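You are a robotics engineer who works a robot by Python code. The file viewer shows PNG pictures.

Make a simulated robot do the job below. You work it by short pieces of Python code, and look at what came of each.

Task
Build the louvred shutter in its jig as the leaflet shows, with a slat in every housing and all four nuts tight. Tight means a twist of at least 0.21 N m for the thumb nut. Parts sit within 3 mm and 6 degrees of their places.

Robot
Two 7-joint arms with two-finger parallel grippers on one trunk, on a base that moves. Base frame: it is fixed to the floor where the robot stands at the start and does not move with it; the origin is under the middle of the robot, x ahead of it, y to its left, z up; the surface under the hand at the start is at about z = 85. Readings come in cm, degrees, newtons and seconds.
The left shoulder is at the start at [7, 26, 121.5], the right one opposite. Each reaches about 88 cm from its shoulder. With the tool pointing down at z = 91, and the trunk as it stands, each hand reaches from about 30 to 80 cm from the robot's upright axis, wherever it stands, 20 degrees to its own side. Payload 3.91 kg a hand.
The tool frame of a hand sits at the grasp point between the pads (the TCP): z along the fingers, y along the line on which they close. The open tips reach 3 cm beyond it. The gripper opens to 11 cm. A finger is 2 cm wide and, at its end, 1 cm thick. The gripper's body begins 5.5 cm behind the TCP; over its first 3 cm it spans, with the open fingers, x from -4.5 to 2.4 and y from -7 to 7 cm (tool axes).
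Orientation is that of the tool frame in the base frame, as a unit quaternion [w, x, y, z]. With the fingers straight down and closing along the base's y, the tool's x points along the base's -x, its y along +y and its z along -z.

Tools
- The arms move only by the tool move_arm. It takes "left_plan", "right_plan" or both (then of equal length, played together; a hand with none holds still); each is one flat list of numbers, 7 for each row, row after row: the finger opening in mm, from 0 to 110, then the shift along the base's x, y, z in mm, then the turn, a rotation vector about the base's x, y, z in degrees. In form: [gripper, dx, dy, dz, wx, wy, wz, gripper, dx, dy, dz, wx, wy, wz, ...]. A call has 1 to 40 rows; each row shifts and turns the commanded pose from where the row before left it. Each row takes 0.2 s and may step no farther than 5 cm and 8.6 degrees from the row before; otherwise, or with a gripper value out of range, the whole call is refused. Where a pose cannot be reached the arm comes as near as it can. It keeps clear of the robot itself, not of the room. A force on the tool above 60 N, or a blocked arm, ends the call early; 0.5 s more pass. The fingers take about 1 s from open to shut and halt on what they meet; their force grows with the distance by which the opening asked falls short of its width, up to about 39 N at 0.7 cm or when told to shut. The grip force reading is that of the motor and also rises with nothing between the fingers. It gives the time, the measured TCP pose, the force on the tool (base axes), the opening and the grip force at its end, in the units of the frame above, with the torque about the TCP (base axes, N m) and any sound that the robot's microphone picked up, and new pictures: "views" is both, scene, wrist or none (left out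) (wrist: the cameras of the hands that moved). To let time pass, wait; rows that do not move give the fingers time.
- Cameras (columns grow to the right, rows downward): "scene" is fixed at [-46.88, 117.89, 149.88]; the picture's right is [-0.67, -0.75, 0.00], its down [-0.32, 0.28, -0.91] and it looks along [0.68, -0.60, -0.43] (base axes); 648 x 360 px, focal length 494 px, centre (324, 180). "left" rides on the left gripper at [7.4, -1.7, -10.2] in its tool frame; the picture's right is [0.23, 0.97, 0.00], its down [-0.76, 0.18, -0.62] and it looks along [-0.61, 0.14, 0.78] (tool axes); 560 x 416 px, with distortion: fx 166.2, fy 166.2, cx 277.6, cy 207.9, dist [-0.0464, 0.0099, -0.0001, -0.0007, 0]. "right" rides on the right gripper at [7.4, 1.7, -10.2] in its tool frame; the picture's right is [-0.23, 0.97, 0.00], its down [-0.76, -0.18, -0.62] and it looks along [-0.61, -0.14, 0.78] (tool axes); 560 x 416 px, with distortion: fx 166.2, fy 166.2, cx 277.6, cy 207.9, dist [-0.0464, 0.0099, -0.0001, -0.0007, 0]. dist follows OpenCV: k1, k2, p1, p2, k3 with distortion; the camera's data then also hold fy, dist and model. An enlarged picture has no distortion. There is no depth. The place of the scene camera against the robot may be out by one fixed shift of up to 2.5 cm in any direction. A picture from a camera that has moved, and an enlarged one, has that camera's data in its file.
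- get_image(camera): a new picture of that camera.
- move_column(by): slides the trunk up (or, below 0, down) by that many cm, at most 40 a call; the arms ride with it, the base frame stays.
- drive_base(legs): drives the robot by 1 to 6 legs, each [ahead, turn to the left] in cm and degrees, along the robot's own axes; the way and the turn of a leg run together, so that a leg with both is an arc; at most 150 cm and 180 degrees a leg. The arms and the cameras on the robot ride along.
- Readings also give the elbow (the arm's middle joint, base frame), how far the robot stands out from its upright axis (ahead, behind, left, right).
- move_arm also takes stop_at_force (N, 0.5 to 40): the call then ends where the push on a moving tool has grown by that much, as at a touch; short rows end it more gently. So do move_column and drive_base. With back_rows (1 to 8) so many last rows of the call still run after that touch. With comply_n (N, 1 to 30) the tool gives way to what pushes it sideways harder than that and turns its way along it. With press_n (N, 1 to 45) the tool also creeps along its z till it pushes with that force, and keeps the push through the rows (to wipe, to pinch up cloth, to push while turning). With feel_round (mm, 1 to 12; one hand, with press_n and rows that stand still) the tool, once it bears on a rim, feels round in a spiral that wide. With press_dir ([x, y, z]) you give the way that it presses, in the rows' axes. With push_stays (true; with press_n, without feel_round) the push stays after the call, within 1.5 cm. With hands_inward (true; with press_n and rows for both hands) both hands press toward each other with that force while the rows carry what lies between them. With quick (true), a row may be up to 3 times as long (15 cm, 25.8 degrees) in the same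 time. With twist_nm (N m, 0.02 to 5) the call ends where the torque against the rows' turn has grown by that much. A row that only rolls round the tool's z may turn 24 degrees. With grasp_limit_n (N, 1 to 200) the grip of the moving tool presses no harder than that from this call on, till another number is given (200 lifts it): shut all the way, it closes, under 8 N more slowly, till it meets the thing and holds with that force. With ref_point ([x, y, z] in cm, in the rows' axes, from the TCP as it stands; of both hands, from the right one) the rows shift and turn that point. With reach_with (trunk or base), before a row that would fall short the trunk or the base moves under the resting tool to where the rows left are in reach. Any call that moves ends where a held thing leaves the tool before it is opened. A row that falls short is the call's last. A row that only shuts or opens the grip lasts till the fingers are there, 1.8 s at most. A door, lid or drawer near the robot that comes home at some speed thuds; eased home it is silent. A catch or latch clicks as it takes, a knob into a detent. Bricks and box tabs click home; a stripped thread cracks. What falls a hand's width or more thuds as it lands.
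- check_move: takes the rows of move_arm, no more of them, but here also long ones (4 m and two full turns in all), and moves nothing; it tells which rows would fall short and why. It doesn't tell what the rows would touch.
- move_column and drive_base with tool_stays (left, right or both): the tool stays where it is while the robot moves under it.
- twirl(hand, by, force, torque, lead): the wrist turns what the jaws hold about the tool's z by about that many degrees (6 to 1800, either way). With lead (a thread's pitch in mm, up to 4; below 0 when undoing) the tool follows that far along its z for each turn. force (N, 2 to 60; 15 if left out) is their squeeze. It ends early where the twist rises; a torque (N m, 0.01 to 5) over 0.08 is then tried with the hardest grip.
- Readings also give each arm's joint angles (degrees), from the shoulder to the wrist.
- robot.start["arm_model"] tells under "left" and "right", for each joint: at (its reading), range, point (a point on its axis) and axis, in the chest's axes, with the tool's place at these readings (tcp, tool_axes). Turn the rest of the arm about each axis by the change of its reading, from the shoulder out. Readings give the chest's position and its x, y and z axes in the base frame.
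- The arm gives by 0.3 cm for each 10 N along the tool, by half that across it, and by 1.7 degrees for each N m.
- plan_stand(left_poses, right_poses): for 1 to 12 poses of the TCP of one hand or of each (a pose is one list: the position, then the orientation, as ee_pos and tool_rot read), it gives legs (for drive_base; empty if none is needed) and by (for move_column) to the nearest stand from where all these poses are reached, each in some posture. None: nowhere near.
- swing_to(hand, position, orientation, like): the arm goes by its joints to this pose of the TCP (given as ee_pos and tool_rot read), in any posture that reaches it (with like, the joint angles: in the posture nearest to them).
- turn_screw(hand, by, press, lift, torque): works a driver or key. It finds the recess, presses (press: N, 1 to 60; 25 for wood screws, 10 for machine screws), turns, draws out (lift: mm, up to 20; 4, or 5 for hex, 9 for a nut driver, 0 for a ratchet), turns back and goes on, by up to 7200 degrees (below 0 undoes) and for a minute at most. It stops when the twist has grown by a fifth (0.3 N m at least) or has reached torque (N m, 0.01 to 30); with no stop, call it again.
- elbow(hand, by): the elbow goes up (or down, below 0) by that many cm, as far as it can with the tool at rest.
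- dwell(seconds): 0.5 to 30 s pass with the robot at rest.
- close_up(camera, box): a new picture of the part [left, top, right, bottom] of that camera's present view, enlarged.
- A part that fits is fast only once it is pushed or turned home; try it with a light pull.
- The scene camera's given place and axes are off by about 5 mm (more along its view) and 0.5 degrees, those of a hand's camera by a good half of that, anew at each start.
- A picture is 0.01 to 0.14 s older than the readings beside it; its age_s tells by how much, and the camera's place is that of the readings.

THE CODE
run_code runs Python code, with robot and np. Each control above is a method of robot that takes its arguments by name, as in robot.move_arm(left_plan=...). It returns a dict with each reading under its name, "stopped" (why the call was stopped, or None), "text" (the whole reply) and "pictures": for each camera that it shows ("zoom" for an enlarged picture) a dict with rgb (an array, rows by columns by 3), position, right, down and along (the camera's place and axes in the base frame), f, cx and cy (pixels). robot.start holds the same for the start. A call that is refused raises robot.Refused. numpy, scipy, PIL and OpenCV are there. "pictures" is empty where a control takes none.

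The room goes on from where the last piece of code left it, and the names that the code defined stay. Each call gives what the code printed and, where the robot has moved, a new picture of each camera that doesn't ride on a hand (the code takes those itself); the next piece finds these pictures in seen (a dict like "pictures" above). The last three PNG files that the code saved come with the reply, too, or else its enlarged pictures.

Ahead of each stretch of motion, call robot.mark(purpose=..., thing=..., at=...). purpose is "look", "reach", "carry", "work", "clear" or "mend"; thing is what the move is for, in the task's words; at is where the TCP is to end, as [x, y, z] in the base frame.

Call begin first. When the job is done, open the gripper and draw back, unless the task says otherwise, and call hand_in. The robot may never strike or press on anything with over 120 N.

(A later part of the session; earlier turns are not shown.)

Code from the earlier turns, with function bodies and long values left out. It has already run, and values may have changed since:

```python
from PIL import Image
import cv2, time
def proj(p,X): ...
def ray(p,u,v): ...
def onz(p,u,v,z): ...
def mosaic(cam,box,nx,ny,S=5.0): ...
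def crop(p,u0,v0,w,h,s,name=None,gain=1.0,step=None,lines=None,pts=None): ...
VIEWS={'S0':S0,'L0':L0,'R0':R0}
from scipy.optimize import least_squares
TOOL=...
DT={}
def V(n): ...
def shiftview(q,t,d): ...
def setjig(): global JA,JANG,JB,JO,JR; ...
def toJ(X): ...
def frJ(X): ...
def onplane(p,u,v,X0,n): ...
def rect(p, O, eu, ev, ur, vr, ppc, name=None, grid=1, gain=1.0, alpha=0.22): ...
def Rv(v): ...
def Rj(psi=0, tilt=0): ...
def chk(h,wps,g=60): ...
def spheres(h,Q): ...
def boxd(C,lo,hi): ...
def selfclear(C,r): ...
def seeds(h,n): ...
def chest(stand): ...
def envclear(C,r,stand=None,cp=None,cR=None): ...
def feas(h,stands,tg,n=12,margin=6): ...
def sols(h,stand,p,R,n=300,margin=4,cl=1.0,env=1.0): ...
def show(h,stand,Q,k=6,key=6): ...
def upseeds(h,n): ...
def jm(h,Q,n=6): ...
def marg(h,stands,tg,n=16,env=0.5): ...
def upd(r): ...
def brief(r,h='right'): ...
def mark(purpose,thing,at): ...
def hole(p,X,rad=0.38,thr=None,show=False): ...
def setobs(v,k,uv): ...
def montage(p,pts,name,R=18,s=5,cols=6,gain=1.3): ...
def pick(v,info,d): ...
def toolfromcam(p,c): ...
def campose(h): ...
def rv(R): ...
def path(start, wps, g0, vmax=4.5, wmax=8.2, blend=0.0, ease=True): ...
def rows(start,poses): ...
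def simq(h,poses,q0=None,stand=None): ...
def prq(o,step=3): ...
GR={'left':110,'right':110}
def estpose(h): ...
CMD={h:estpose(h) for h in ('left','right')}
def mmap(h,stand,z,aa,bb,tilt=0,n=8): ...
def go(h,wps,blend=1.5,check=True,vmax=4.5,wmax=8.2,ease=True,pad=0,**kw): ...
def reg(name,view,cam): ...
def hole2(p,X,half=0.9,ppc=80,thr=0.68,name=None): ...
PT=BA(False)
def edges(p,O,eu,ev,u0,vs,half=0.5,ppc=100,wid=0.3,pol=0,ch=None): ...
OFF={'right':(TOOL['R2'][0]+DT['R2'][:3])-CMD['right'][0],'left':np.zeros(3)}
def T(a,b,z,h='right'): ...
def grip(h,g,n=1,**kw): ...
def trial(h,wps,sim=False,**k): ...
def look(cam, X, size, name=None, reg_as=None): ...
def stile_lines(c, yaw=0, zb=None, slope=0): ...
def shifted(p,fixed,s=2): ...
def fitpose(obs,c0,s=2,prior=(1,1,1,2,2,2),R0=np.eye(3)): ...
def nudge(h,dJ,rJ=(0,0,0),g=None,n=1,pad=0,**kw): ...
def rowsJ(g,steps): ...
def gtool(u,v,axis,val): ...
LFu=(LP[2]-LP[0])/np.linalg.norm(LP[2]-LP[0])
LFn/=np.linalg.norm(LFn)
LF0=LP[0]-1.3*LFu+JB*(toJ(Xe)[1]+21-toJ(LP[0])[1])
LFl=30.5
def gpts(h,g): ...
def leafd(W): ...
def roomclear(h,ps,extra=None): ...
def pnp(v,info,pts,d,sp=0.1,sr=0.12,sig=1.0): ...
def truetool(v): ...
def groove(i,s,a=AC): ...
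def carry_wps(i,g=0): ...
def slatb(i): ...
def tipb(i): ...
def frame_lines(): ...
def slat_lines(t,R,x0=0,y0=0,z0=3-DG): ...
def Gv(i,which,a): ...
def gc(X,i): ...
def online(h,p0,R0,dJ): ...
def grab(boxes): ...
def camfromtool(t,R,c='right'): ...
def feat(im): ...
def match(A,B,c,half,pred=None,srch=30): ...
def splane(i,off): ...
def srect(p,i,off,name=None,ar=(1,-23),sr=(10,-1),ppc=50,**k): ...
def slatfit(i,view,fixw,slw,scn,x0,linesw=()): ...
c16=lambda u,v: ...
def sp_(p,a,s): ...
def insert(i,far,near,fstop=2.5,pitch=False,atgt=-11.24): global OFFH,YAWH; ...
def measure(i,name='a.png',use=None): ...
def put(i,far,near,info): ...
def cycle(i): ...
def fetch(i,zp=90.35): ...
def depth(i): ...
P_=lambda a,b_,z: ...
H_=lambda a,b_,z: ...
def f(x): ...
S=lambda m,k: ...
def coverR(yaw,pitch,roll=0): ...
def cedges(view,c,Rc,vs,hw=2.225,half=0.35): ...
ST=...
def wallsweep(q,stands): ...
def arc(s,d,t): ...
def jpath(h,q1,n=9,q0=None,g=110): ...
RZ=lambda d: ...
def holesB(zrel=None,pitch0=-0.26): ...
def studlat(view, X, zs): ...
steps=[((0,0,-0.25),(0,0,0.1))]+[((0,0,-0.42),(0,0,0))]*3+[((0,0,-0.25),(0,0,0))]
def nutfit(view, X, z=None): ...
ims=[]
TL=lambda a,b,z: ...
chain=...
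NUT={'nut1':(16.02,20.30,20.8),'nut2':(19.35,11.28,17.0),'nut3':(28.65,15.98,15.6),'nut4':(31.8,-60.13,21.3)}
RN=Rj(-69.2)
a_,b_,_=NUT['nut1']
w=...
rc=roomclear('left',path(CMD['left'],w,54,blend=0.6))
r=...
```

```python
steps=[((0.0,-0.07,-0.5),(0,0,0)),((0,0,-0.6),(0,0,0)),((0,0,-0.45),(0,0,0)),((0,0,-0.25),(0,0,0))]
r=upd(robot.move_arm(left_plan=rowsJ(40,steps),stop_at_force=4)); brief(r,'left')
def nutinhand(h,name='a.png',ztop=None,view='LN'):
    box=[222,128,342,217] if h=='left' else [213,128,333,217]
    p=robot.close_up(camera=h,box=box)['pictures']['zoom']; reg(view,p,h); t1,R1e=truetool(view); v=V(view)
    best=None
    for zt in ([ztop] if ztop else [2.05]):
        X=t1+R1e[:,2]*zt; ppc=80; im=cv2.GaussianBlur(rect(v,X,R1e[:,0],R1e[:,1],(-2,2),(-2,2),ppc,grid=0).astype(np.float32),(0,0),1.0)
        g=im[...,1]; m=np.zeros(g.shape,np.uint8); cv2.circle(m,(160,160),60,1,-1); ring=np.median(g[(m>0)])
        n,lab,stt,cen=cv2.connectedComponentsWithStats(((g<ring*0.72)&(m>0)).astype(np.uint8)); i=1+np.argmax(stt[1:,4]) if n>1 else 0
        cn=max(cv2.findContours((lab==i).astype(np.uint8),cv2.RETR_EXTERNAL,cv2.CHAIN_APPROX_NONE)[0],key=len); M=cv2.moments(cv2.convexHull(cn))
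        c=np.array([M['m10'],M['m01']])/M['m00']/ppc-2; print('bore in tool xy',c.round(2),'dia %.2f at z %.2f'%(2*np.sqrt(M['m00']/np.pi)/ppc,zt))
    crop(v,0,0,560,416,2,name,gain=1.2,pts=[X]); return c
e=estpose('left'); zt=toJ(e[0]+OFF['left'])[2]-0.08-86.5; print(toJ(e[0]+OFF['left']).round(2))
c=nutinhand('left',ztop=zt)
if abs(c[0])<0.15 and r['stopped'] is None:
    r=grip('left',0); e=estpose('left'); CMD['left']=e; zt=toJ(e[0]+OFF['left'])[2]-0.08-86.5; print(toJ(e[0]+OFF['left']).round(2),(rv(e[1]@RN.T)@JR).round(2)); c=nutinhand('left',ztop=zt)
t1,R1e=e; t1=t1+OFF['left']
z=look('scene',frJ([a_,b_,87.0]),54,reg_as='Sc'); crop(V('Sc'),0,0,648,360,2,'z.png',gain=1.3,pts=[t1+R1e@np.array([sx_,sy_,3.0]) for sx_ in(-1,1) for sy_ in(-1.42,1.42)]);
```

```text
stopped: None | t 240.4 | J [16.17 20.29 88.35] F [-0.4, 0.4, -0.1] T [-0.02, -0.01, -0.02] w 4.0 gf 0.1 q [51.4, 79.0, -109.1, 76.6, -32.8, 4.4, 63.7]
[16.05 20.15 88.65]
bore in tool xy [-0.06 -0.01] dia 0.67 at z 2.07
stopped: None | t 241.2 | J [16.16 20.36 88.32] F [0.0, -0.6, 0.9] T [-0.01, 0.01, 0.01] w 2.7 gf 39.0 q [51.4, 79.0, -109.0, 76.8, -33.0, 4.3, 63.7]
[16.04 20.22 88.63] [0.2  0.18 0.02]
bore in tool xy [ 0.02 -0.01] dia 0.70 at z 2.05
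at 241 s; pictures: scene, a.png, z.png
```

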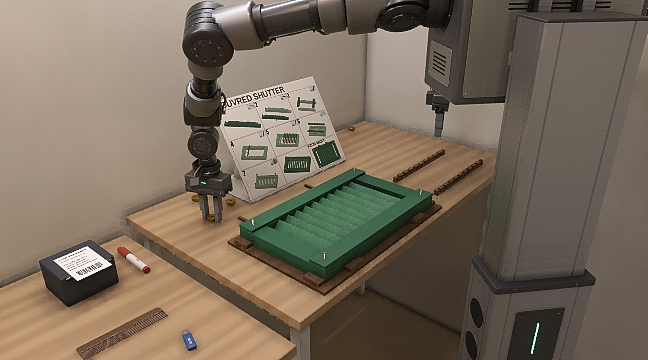

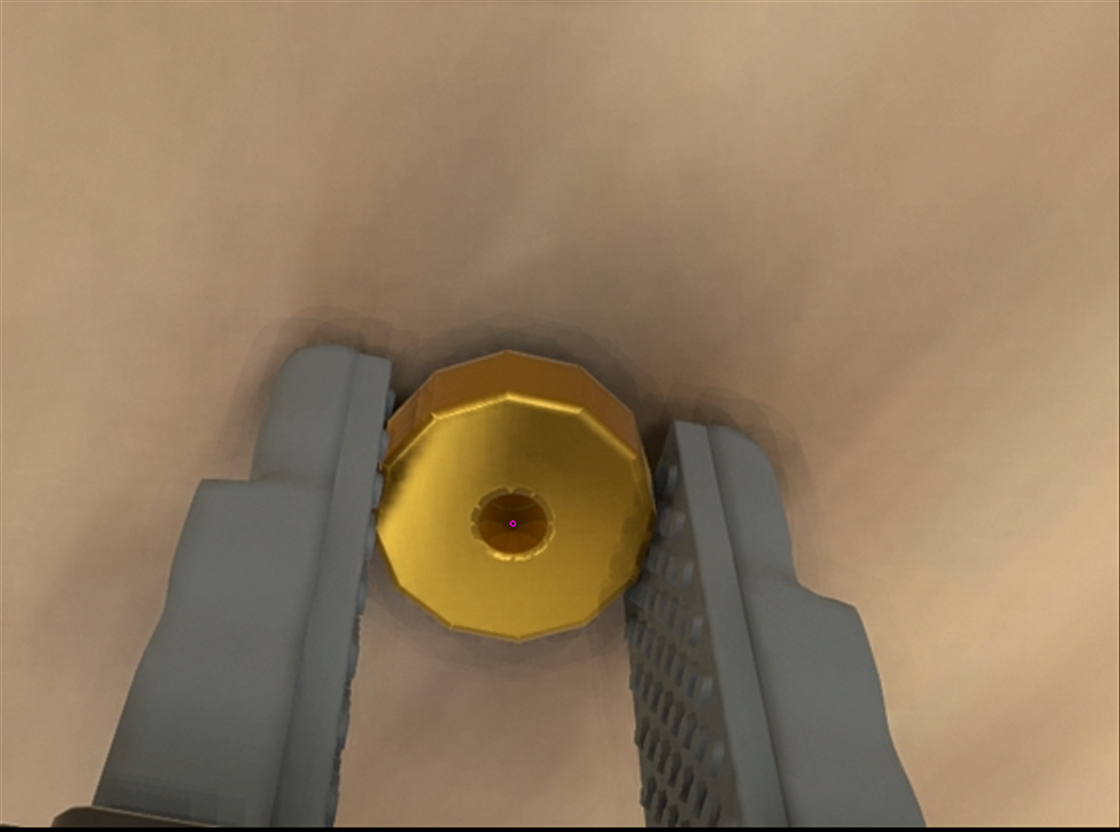

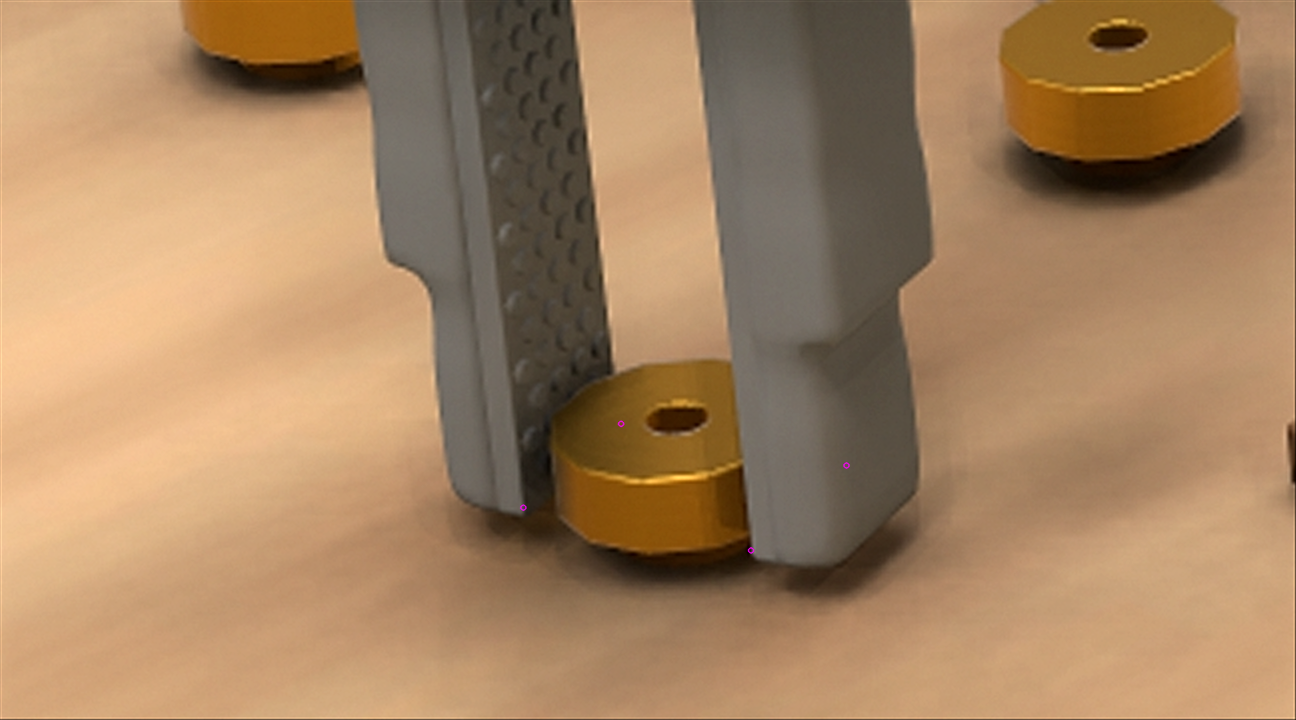

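```python
s_=ST['FL']; RS=Rj(-40); p0,R0=CMD['left']
w=[(p0+[0,0,2.0],R0,0,2.0),(TL(11,20.2,95.6),Rj(-60),0),(TL(s_[0]+0.3,s_[1],96.9),RS,0),(TL(s_[0],s_[1],96.4),RS,0,1.2),(TL(s_[0],s_[1],95.3),RS,0,0.6)]
mark('carry','thumb nut',frJ([s_[0],s_[1],94.9]))
r=go('left',w,blend=0.6,vmax=4)
e=estpose('left'); print(toJ(e[0]+OFF['left']).round(2),(rv(e[1]@RS.T)@JR).round(2),'cmd-est',((CMD['left'][0]-e[0])@JR).round(2))
c=nutinhand('left',ztop=2.05)
m=mosaic('left',[170,90,390,250],2,2,S=5); reg('LW',m,'left'); DT['LW']=DT['LW']+np.r_[OFF['left'],0,0,0]
cs=[frJ([s_[0]+x_,s_[1]+2.5,90.17]) for x_ in(-2.22,2.22)]
crop(V('LW'),0,0,m['rgb'].shape[1],m['rgb'].shape[0],1,'a.png',gain=1.3,pts=cs+[frJ(s_),frJ(s_-[0,0,1.32])])
z=look('scene',frJ(s_+[0,0,0.5]),54,reg_as='Sc'); t1=e[0]+OFF['left']; crop(V('Sc'),162,60,324,240,4,'z.png',gain=1.3,pts=[t1+e[1][:,2]*2.05,frJ(s_),frJ(s_-[0,0,1.32])])
print(hole2(V('Sc'),t1+e[1][:,2]*2.05,half=0.8,thr=0.7))
```

```text
stopped: None | t 243.4 | J [ 0.07 20.13 94.88] F [-0.4, 0.0, -0.9] T [0.01, -0.04, 0.0] w 2.7 gf 38.9 q [48.3, 97.0, -112.3, 116.2, -27.5, -19.0, 98.1]
left joints allow a turn about the tool's z of: [270.0, -70.0]
[-0.01 19.93 95.17] [-0.03 -0.27  0.08] cmd-est [0.05 0.09 0.13]
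bore in tool xy [ 0. -0.] dia 0.68 at z 2.05
(array([332.72603504, 133.84578679]), 0.6561357489602109, array([42.61539305, 61.14820819, 93.12372337]))
at 243 s; pictures: scene, a.png, z.png
```

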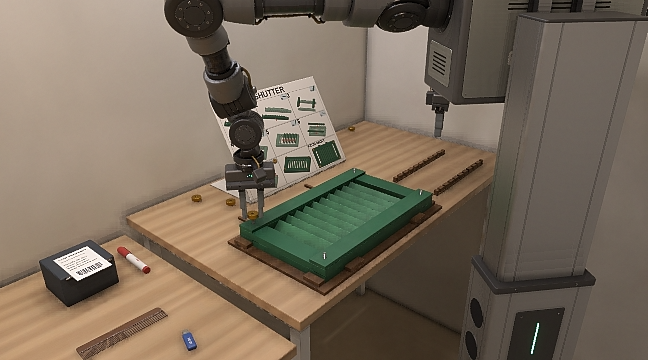

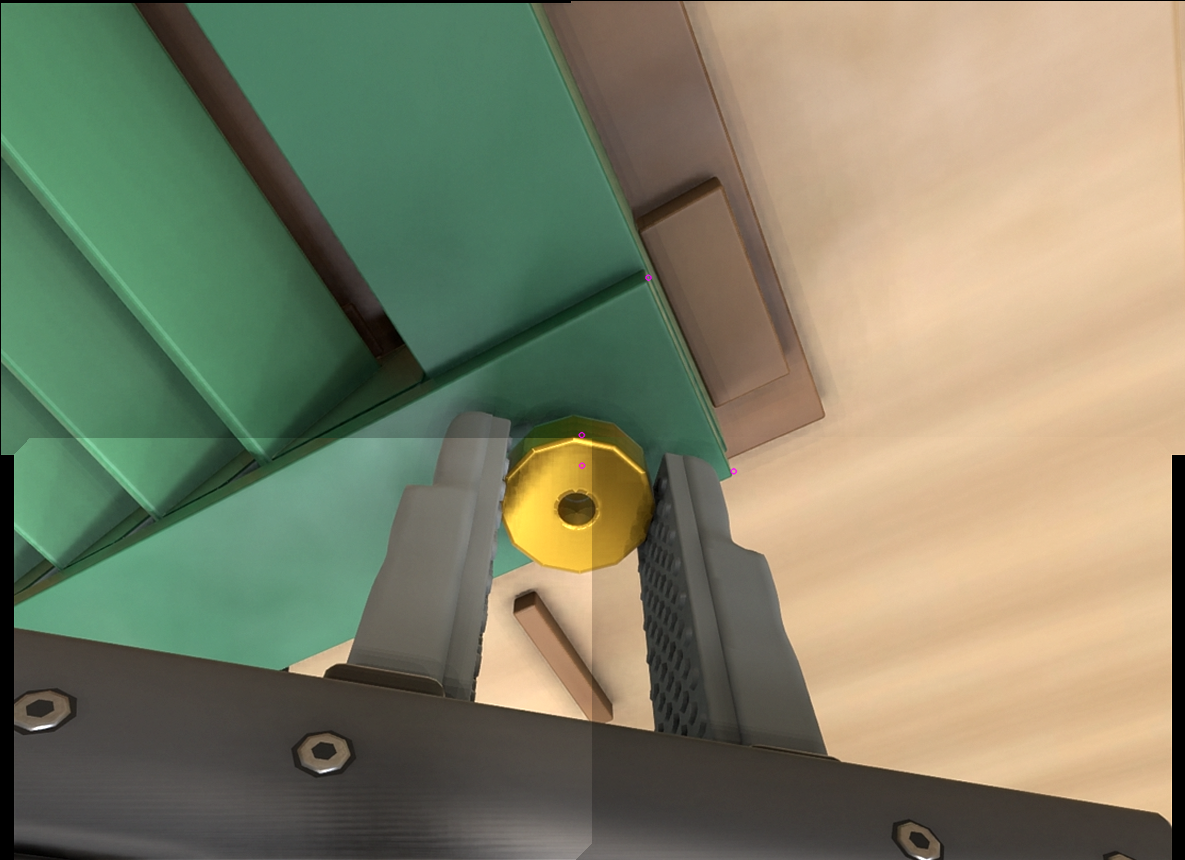

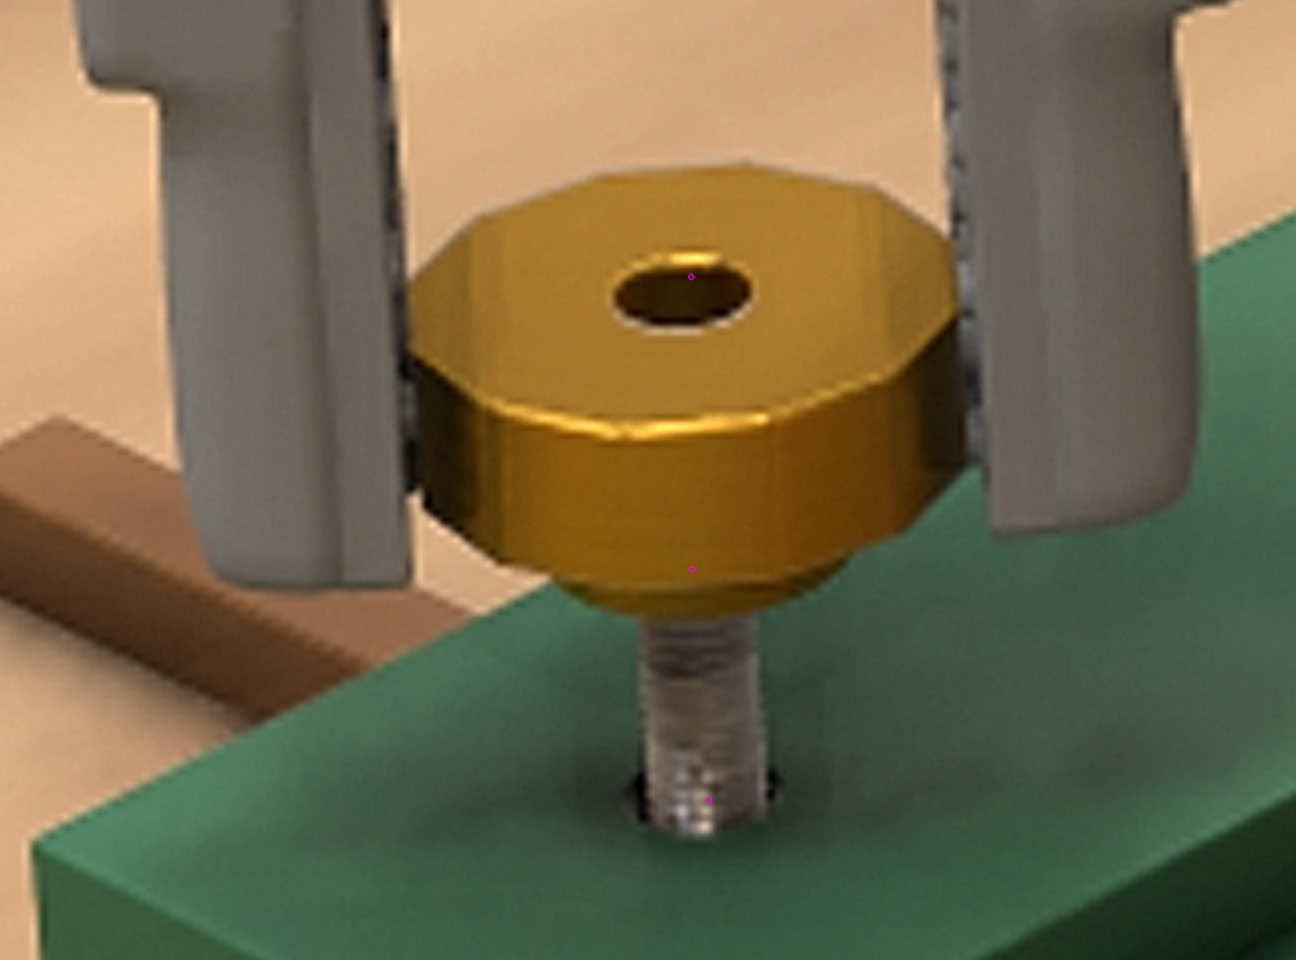

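```python
steps=[((0.05,0.0,-0.1),(0,0.15,0))]+[((0,0,0),(0,0,0))]*4
r=upd(robot.move_arm(left_plan=rowsJ(0,steps),press_n=4)); brief(r,'left'); print([l for l in r['text'].split('\n') if not l.startswith(('right','left_ee','left_tool','chest','robot x','stands','trunk'))])
def nutlook(h,k,zin=2.05,name='z.png'):
    s_=ST[k]; e=estpose(h); t1=e[0]+OFF[h]; print('hand-stud',(toJ(t1)-s_).round(2),'lean',((e[1][:,2]@JR)[:2]*57.3).round(2))
    look('scene',frJ(s_+[0,0,0.3]),54,reg_as='Sc'); uv=proj(V('Sc'),frJ(s_+[0,0,0.3]))[0]; crop(V('Sc'),uv[0]-150,uv[1]-110,300,220,3,name,gain=1.3,pts=[t1+e[1][:,2]*zin,frJ(s_),frJ(s_-[0,0,1.32])])
    h_=hole2(V('Sc'),t1+e[1][:,2]*zin,half=0.8,thr=0.7)
    if h_:
        v=V('Sc'); d=ray(v,*h_[0]); n_=d*[1,1,0]; Y=onplane(v,*h_[0],frJ(s_),n_); rg=np.cross(n_/np.linalg.norm(n_),[0,0,1.])
        print('bore (at hand z)',(toJ(h_[2])-s_).round(2),'| if on the axis: top z %.2f, sideways %.2f'%(Y[2],(Y-frJ(s_))@rg))
nutlook('left','FL'); c=nutinhand('left',ztop=2.05)
```

```text
stopped: None | t 244.8 | J [ 0.13 20.13 94.29] F [0.1, -0.3, -1.7] T [0.01, 0.01, -0.03] w 2.7 gf 39.2 q [47.9, 96.1, -113.0, 115.3, -26.3, -19.0, 97.9]
['clock: 244.8', 'left_contact_force: [0.1, -0.3, -1.7]', 'left_mean force: [0.24, -0.15, -0.41]', 'left_wrist_torque: [0.01, 0.01, -0.03]', 'left_gripper_width: 2.7', 'left_finger_force: 39.2', 'left_joint angles: [47.9, 96.1, -113.0, 115.3, -26.3, -19.0, 97.9]', 'left_elbow: [38.88, 72.8, 141.38]', "left joints allow a turn about the tool's z of: [270.0, -70.0]"]
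hand-stud [ 0.01 -0.07  3.13] lean [ 0.27 -0.01]
bore (at hand z) [-0.21  0.16  1.08] | if on the axis: top z 92.42, sideways 0.02
bore in tool xy [ 0. -0.] dia 0.68 at z 2.05
at 245 s; pictures: scene, z.png, a.png
```

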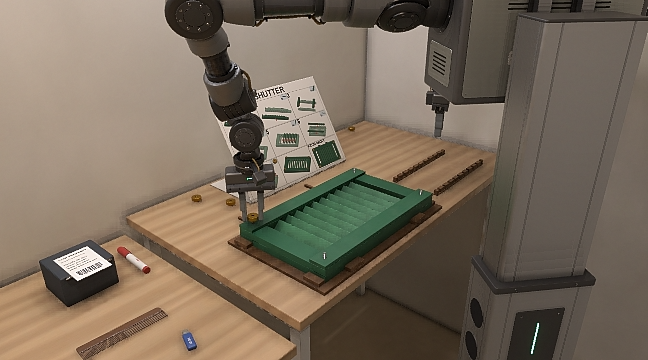

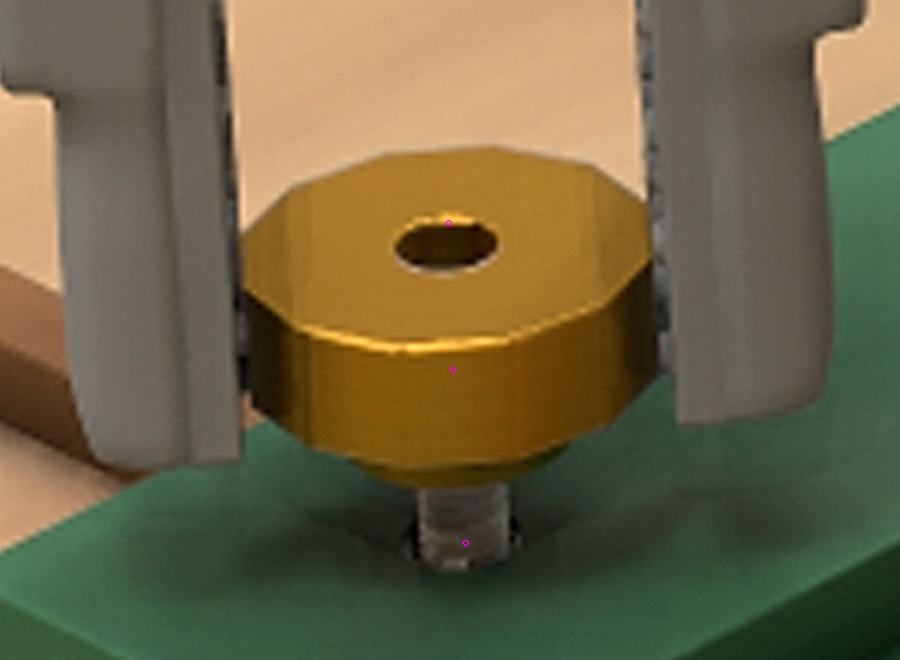

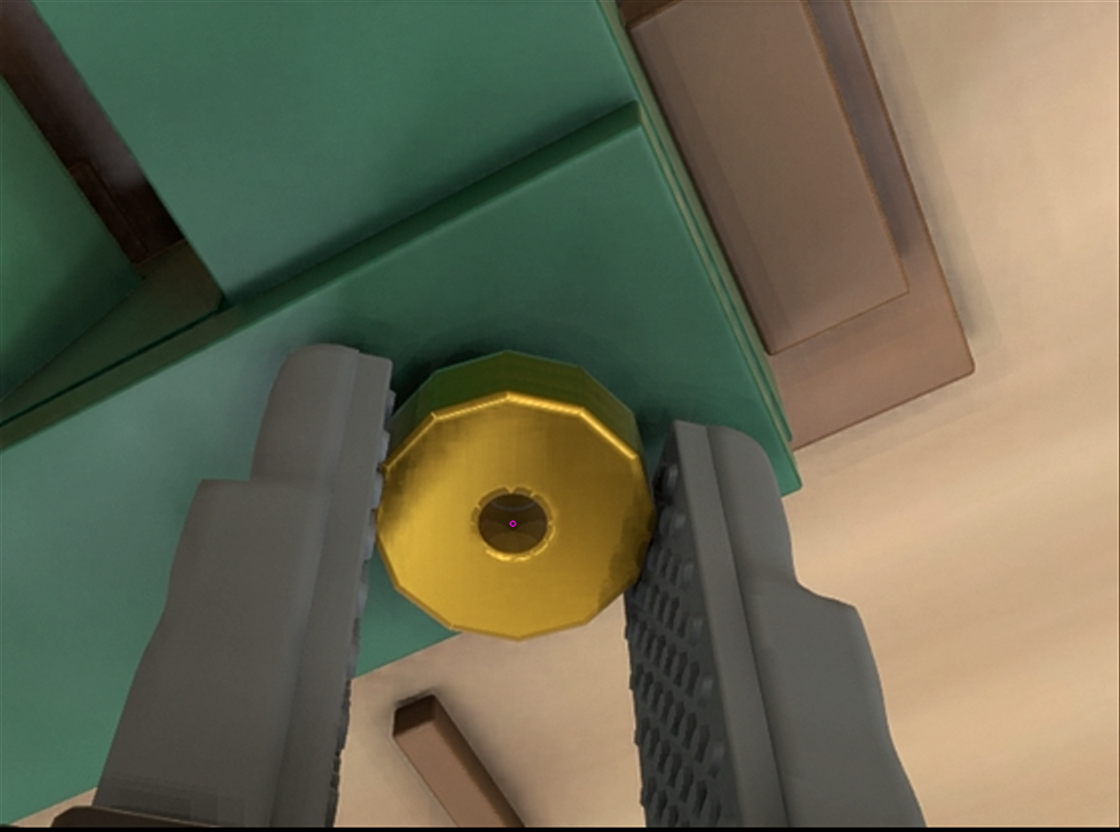

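```python
mark('work','thumb nut',frJ([s_[0],s_[1],93.7]))
r=upd(robot.move_arm(left_plan=[0,0,0,0,0,0,0]*4,press_n=4)); brief(r,'left'); print(r.get('left_mean force'))
nutlook('left','FL')
```

```text
stopped: None | t 245.9 | J [ 0.09 20.1  93.92] F [-1.2, -0.3, 0.2] T [0.0, 0.02, -0.02] w 2.7 gf 39.7 q [47.5, 95.4, -113.3, 114.6, -25.6, -18.7, 97.9]
[-0.37, 0.01, -0.23]
hand-stud [-0.02 -0.1   2.68] lean [ 0.02 -0.15]
bore (at hand z) [-0.19  0.14  0.63] | if on the axis: top z 91.99, sideways 0.02
at 246 s; pictures: scene, z.png
```

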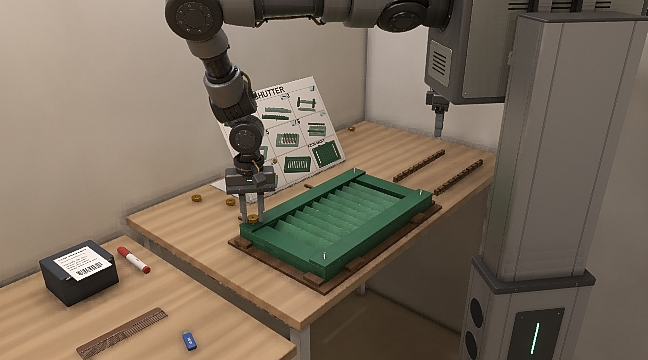

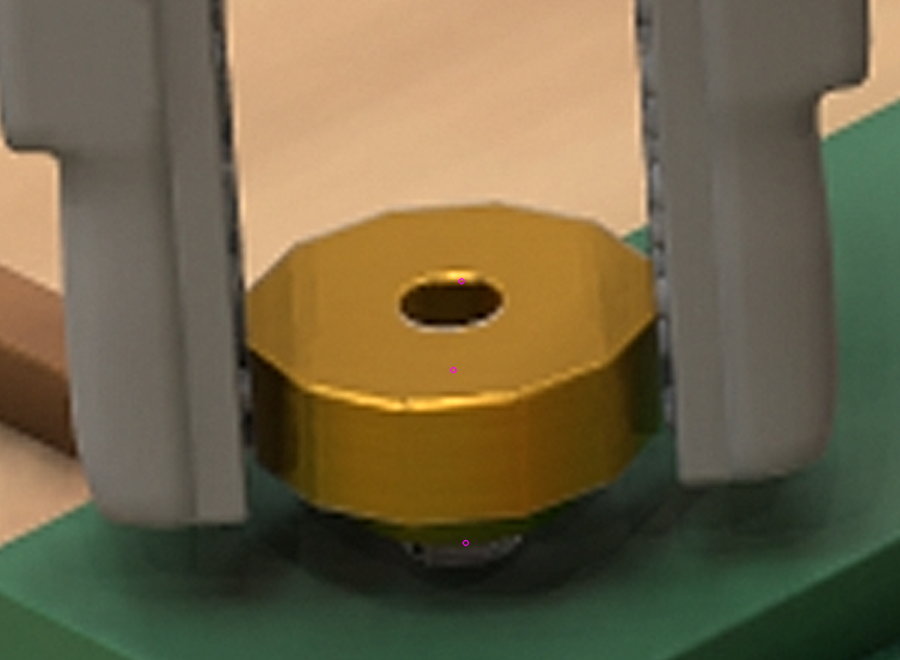

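```python
r=upd(robot.move_arm(left_plan=[0,0,0,0,0,0,0]*5,press_n=4)); brief(r,'left'); print(r.get('left_mean force'))
nutlook('left','FL'); c=nutinhand('left',ztop=2.05)
```

```text
stopped: None | t 247.0 | J [ 0.09 20.1  93.92] F [-0.2, 0.0, 3.8] T [-0.07, 0.07, -0.02] w 2.7 gf 39.2 q [47.5, 95.4, -113.3, 114.5, -25.5, -18.7, 97.8]
[-0.09, 0.79, 3.17]
hand-stud [-0.02 -0.1   2.69] lean [ 0.12 -0.12]
bore (at hand z) [-0.19  0.17  0.64] | if on the axis: top z 91.98, sideways -0.00
bore in tool xy [-0.01  0.  ] dia 0.66 at z 2.05
at 247 s; pictures: scene, z.png, a.png
```

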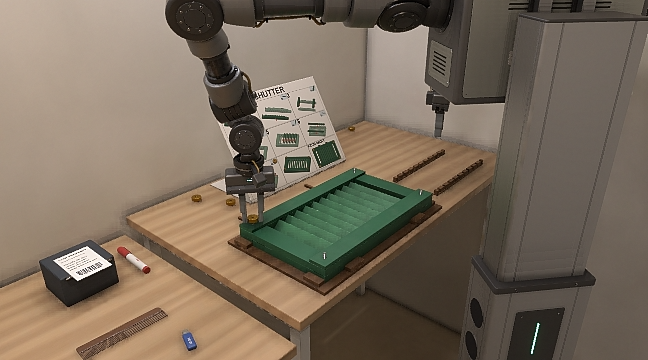

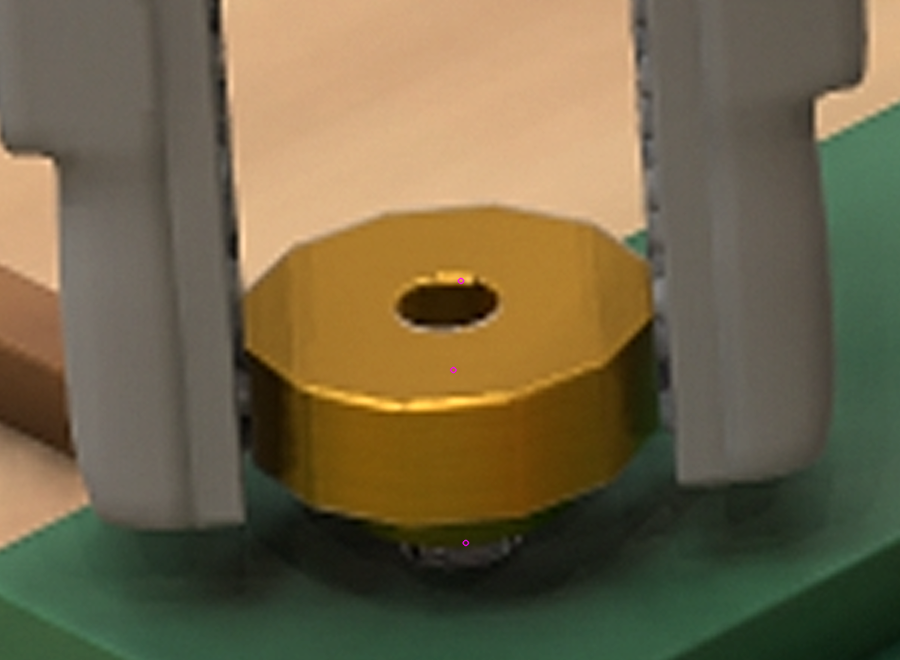

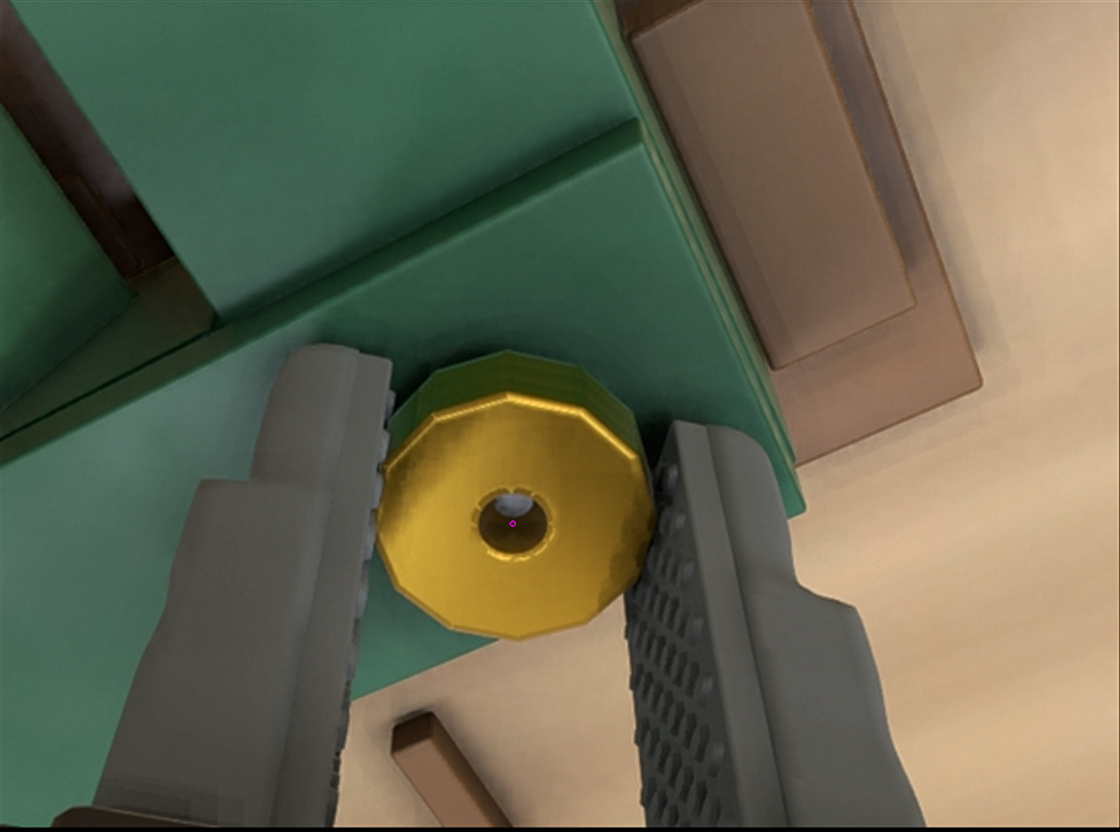

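```python
r=upd(robot.twirl(hand='left',by=1800,lead=1,torque=0.3)); brief(r,'left'); print([l for l in r['text'].split('\n') if not l.startswith(('right','left_ee','left_tool','chest','robot x','stands','trunk'))])
nutlook('left','FL'); c=nutinhand('left',ztop=2.05)
```

```text
stopped: None | t 307.1 | J [ 0.07 20.12 93.56] F [0.8, -0.7, -0.1] T [-0.02, -0.01, -0.01] w 4.2 gf 0.0 q [-5.4, 94.9, -66.5, 114.3, -18.7, -18.3, -151.2]
['clock: 307.1', 'left_contact_force: [0.8, -0.7, -0.1]', 'left_mean force: [-0.18, -0.14, 0.11]', 'left_wrist_torque: [-0.02, -0.01, -0.01]', 'left_gripper_width: 4.2', 'left_finger_force: 0.0', 'left_joint angles: [-5.4, 94.9, -66.5, 114.3, -18.7, -18.3, -151.2]', 'left_elbow: [41.49, 70.89, 141.65]', 'fingers rolled: 1150.0', 'strokes: 7']
hand-stud [-0.06 -0.04  2.37] lean [ 0.26 -0.1 ]
bore in tool xy [0.   0.03] dia 0.78 at z 2.05
at 307 s; pictures: scene, z.png, a.png
```

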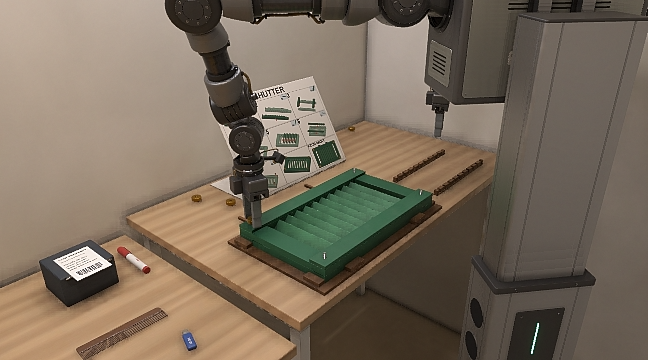

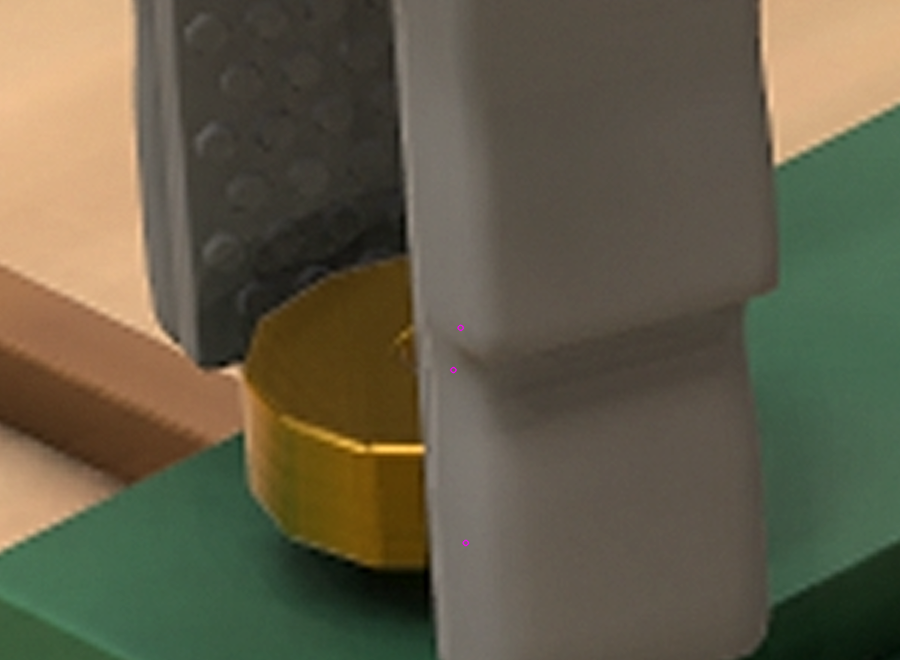

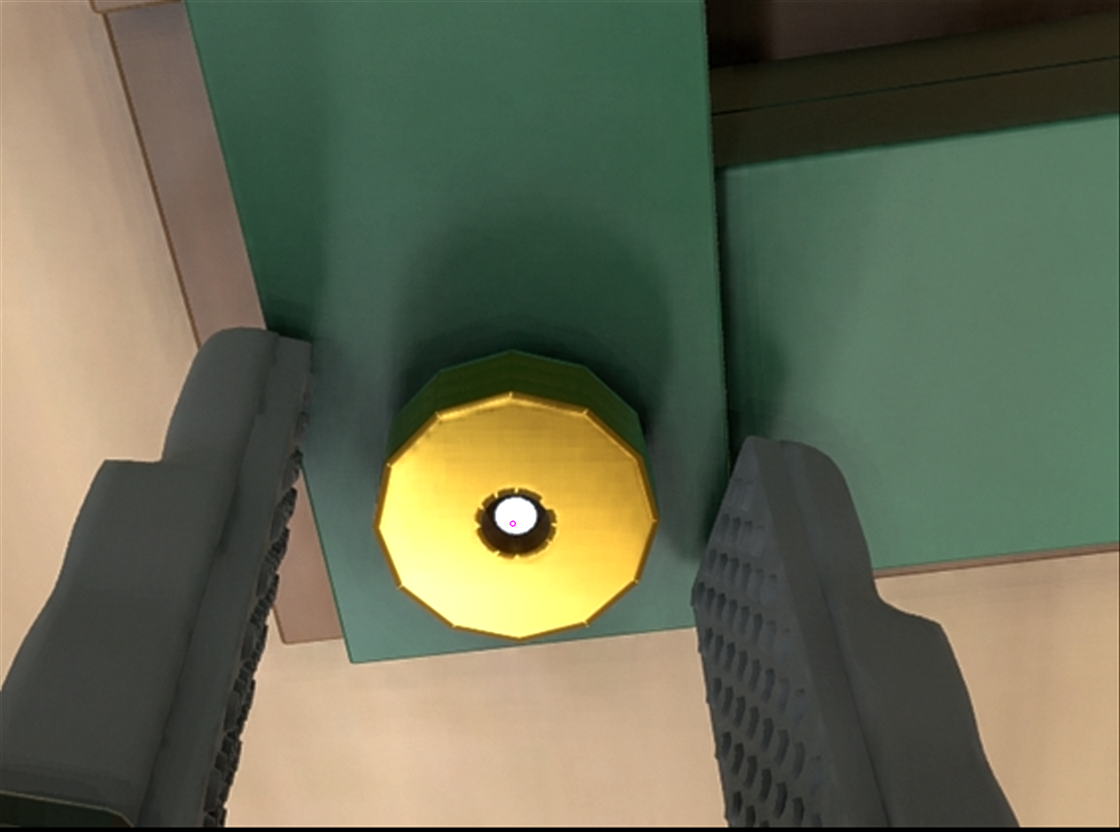

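```python
def tell(r): print([l for l in r['text'].split('\n') if not l.startswith(('right_','left_','chest','robot x','stands','trunk'))], {k:v for k,v in r.items() if k not in('text','pictures') and not k.startswith(('left_','right_','chest','robot x','stands','trunk'))})
r=upd(robot.twirl(hand='left',by=900,lead=1,torque=0.3)); brief(r,'left'); tell(r)
nutlook('left','FL'); c=nutinhand('left',ztop=2.05)
```

```text
stopped: the twist at the wrist rose to the torque asked for | t 358.1 | J [ 0.18 20.19 93.42] F [0.6, 0.8, 0.4] T [-0.02, 0.0, 0.0] w 4.3 gf 0.1 q [-8.2, 94.9, -63.7, 114.1, -18.9, -18.2, -5.1]
['clock: 358.1', 'fingers rolled: 395.0', 'strokes: 6', 'stopped: the twist at the wrist rose to the torque asked for'] {'stopped': 'the twist at the wrist rose to the torque asked for', 'clock': 358.1, 'fingers rolled': 395.0, 'strokes': 6}
hand-stud [0.09 0.01 2.24] lean [0.24 0.08]
bore in tool xy [-0.03 -0.03] dia 0.63 at z 2.05
at 358 s; pictures: scene, z.png, a.png
```

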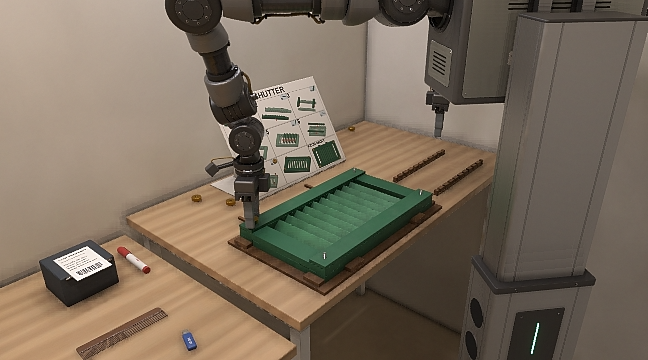

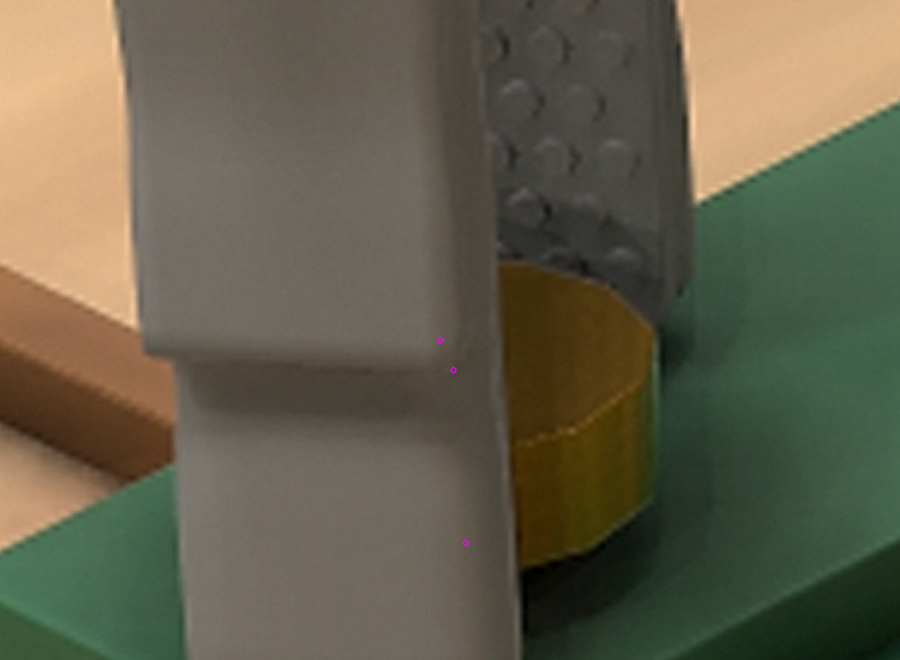

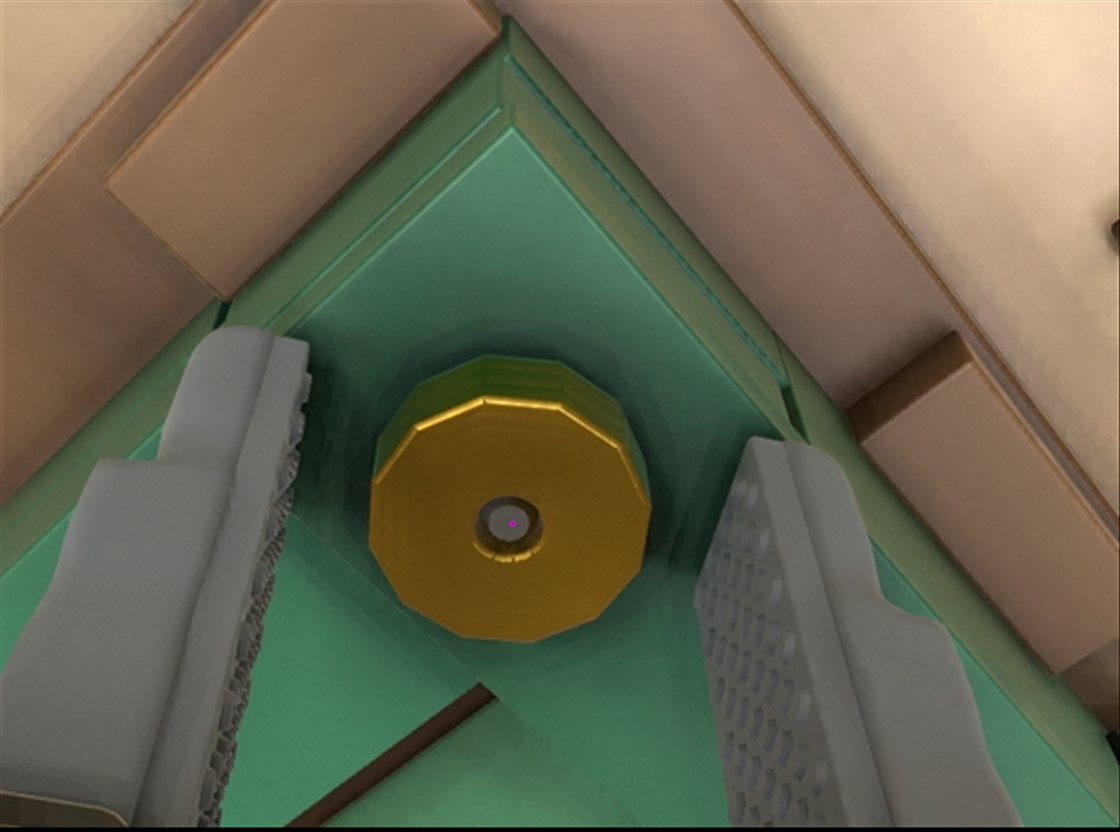

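```python
CMD['left']=estpose('left'); GR['left']=43
xa=CMD['left'][1][:,0]@JR; psi_now=np.degrees(np.arctan2(-xa[1],-xa[0])); print('psi',psi_now,toJ(CMD['left'][0]+OFF['left']).round(2))
print('leaflet',toJ(LF0).round(2),(LFu@JR).round(3),LFl)
vv=V('LB3'); vv=shiftview(vv,TOOL['LB3'][0],np.r_[OFF['left'],0,0,0]); print('corner from wrist',toJ(onplane(vv,1245,415,LF0,LFn)).round(2),toJ(onz(vv,1245,415,85.3)).round(2))
z=look('scene',frJ([22,7.3,97]),200,reg_as='Sb'); crop(V('Sb'),0,0,648,360,2,'z.png',gain=1.2,lines=[(LF0+21.2*JB,LF0+21.2*JB+LFl*LFu),(LF0+21.2*JB,LF0)])
def gdense(g):
    o=[];w2=g/20
    def bx(x,y,z,st=0.5): o.extend([[a,b,c] for a in np.arange(x[0],x[1]+1e-6,(x[1]-x[0])/np.ceil((x[1]-x[0])/st)) for b in np.arange(y[0],y[1]+1e-6,(y[1]-y[0])/np.ceil((y[1]-y[0])/st)) for c in np.arange(z[0],z[1]+1e-6,(z[1]-z[0])/np.ceil((z[1]-z[0])/st))])
    bx((-2.4,2.4),(-5.6,5.6),(-10.2,-5.5)); bx((-4.6,-2.4),(-2.5,2.5),(-11,-5.5)); bx((-3.6,3.6),(-3.6,3.6),(-22,-10),0.7); bx((2.4,10.8),(-3.6,3.6),(-14,-9.4),0.8)
    for s in(1,-1): bx((-1.2,1.2),sorted((s*w2,s*(w2+2.2))),(-7,3))
    return np.array(o)
GD=gdense(40)
def Rlean(psi,al): return Rj(psi)@Rv([0,-al,0])   # the top leans to the camera's side
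for psi in(-103,-73,-43):
    o=[]
    for al in(0,8,12,16,20):
        R_=Rlean(psi,al); P=frJ([19.35,11.28,86.03])-R_[:,2]*2.5; o.append(round(float(leafd(P+GD@R_.T)+0.3),1))
    print(psi,o,(R_[:,2]@JR).round(2))
```

```text
psi -144.79818721687107 [ 0.14 20.03 93.73]
leaflet [ 14.16 -13.66  85.14] [ 0.502 -0.008  0.865] 30.5
corner from wrist [14.66  7.3  85.99] [15.23  7.29 85.3 ]
-103 [0.0, 0.4, 0.9, 1.5, 2.1] [-0.08 -0.33 -0.94]
-73 [0.0, 0.5, 1.1, 1.7, 1.7] [ 0.1  -0.33 -0.94]
-43 [0.0, 0.1, 0.3, 0.7, 0.8] [ 0.25 -0.23 -0.94]
at 358 s; pictures: z.png
```

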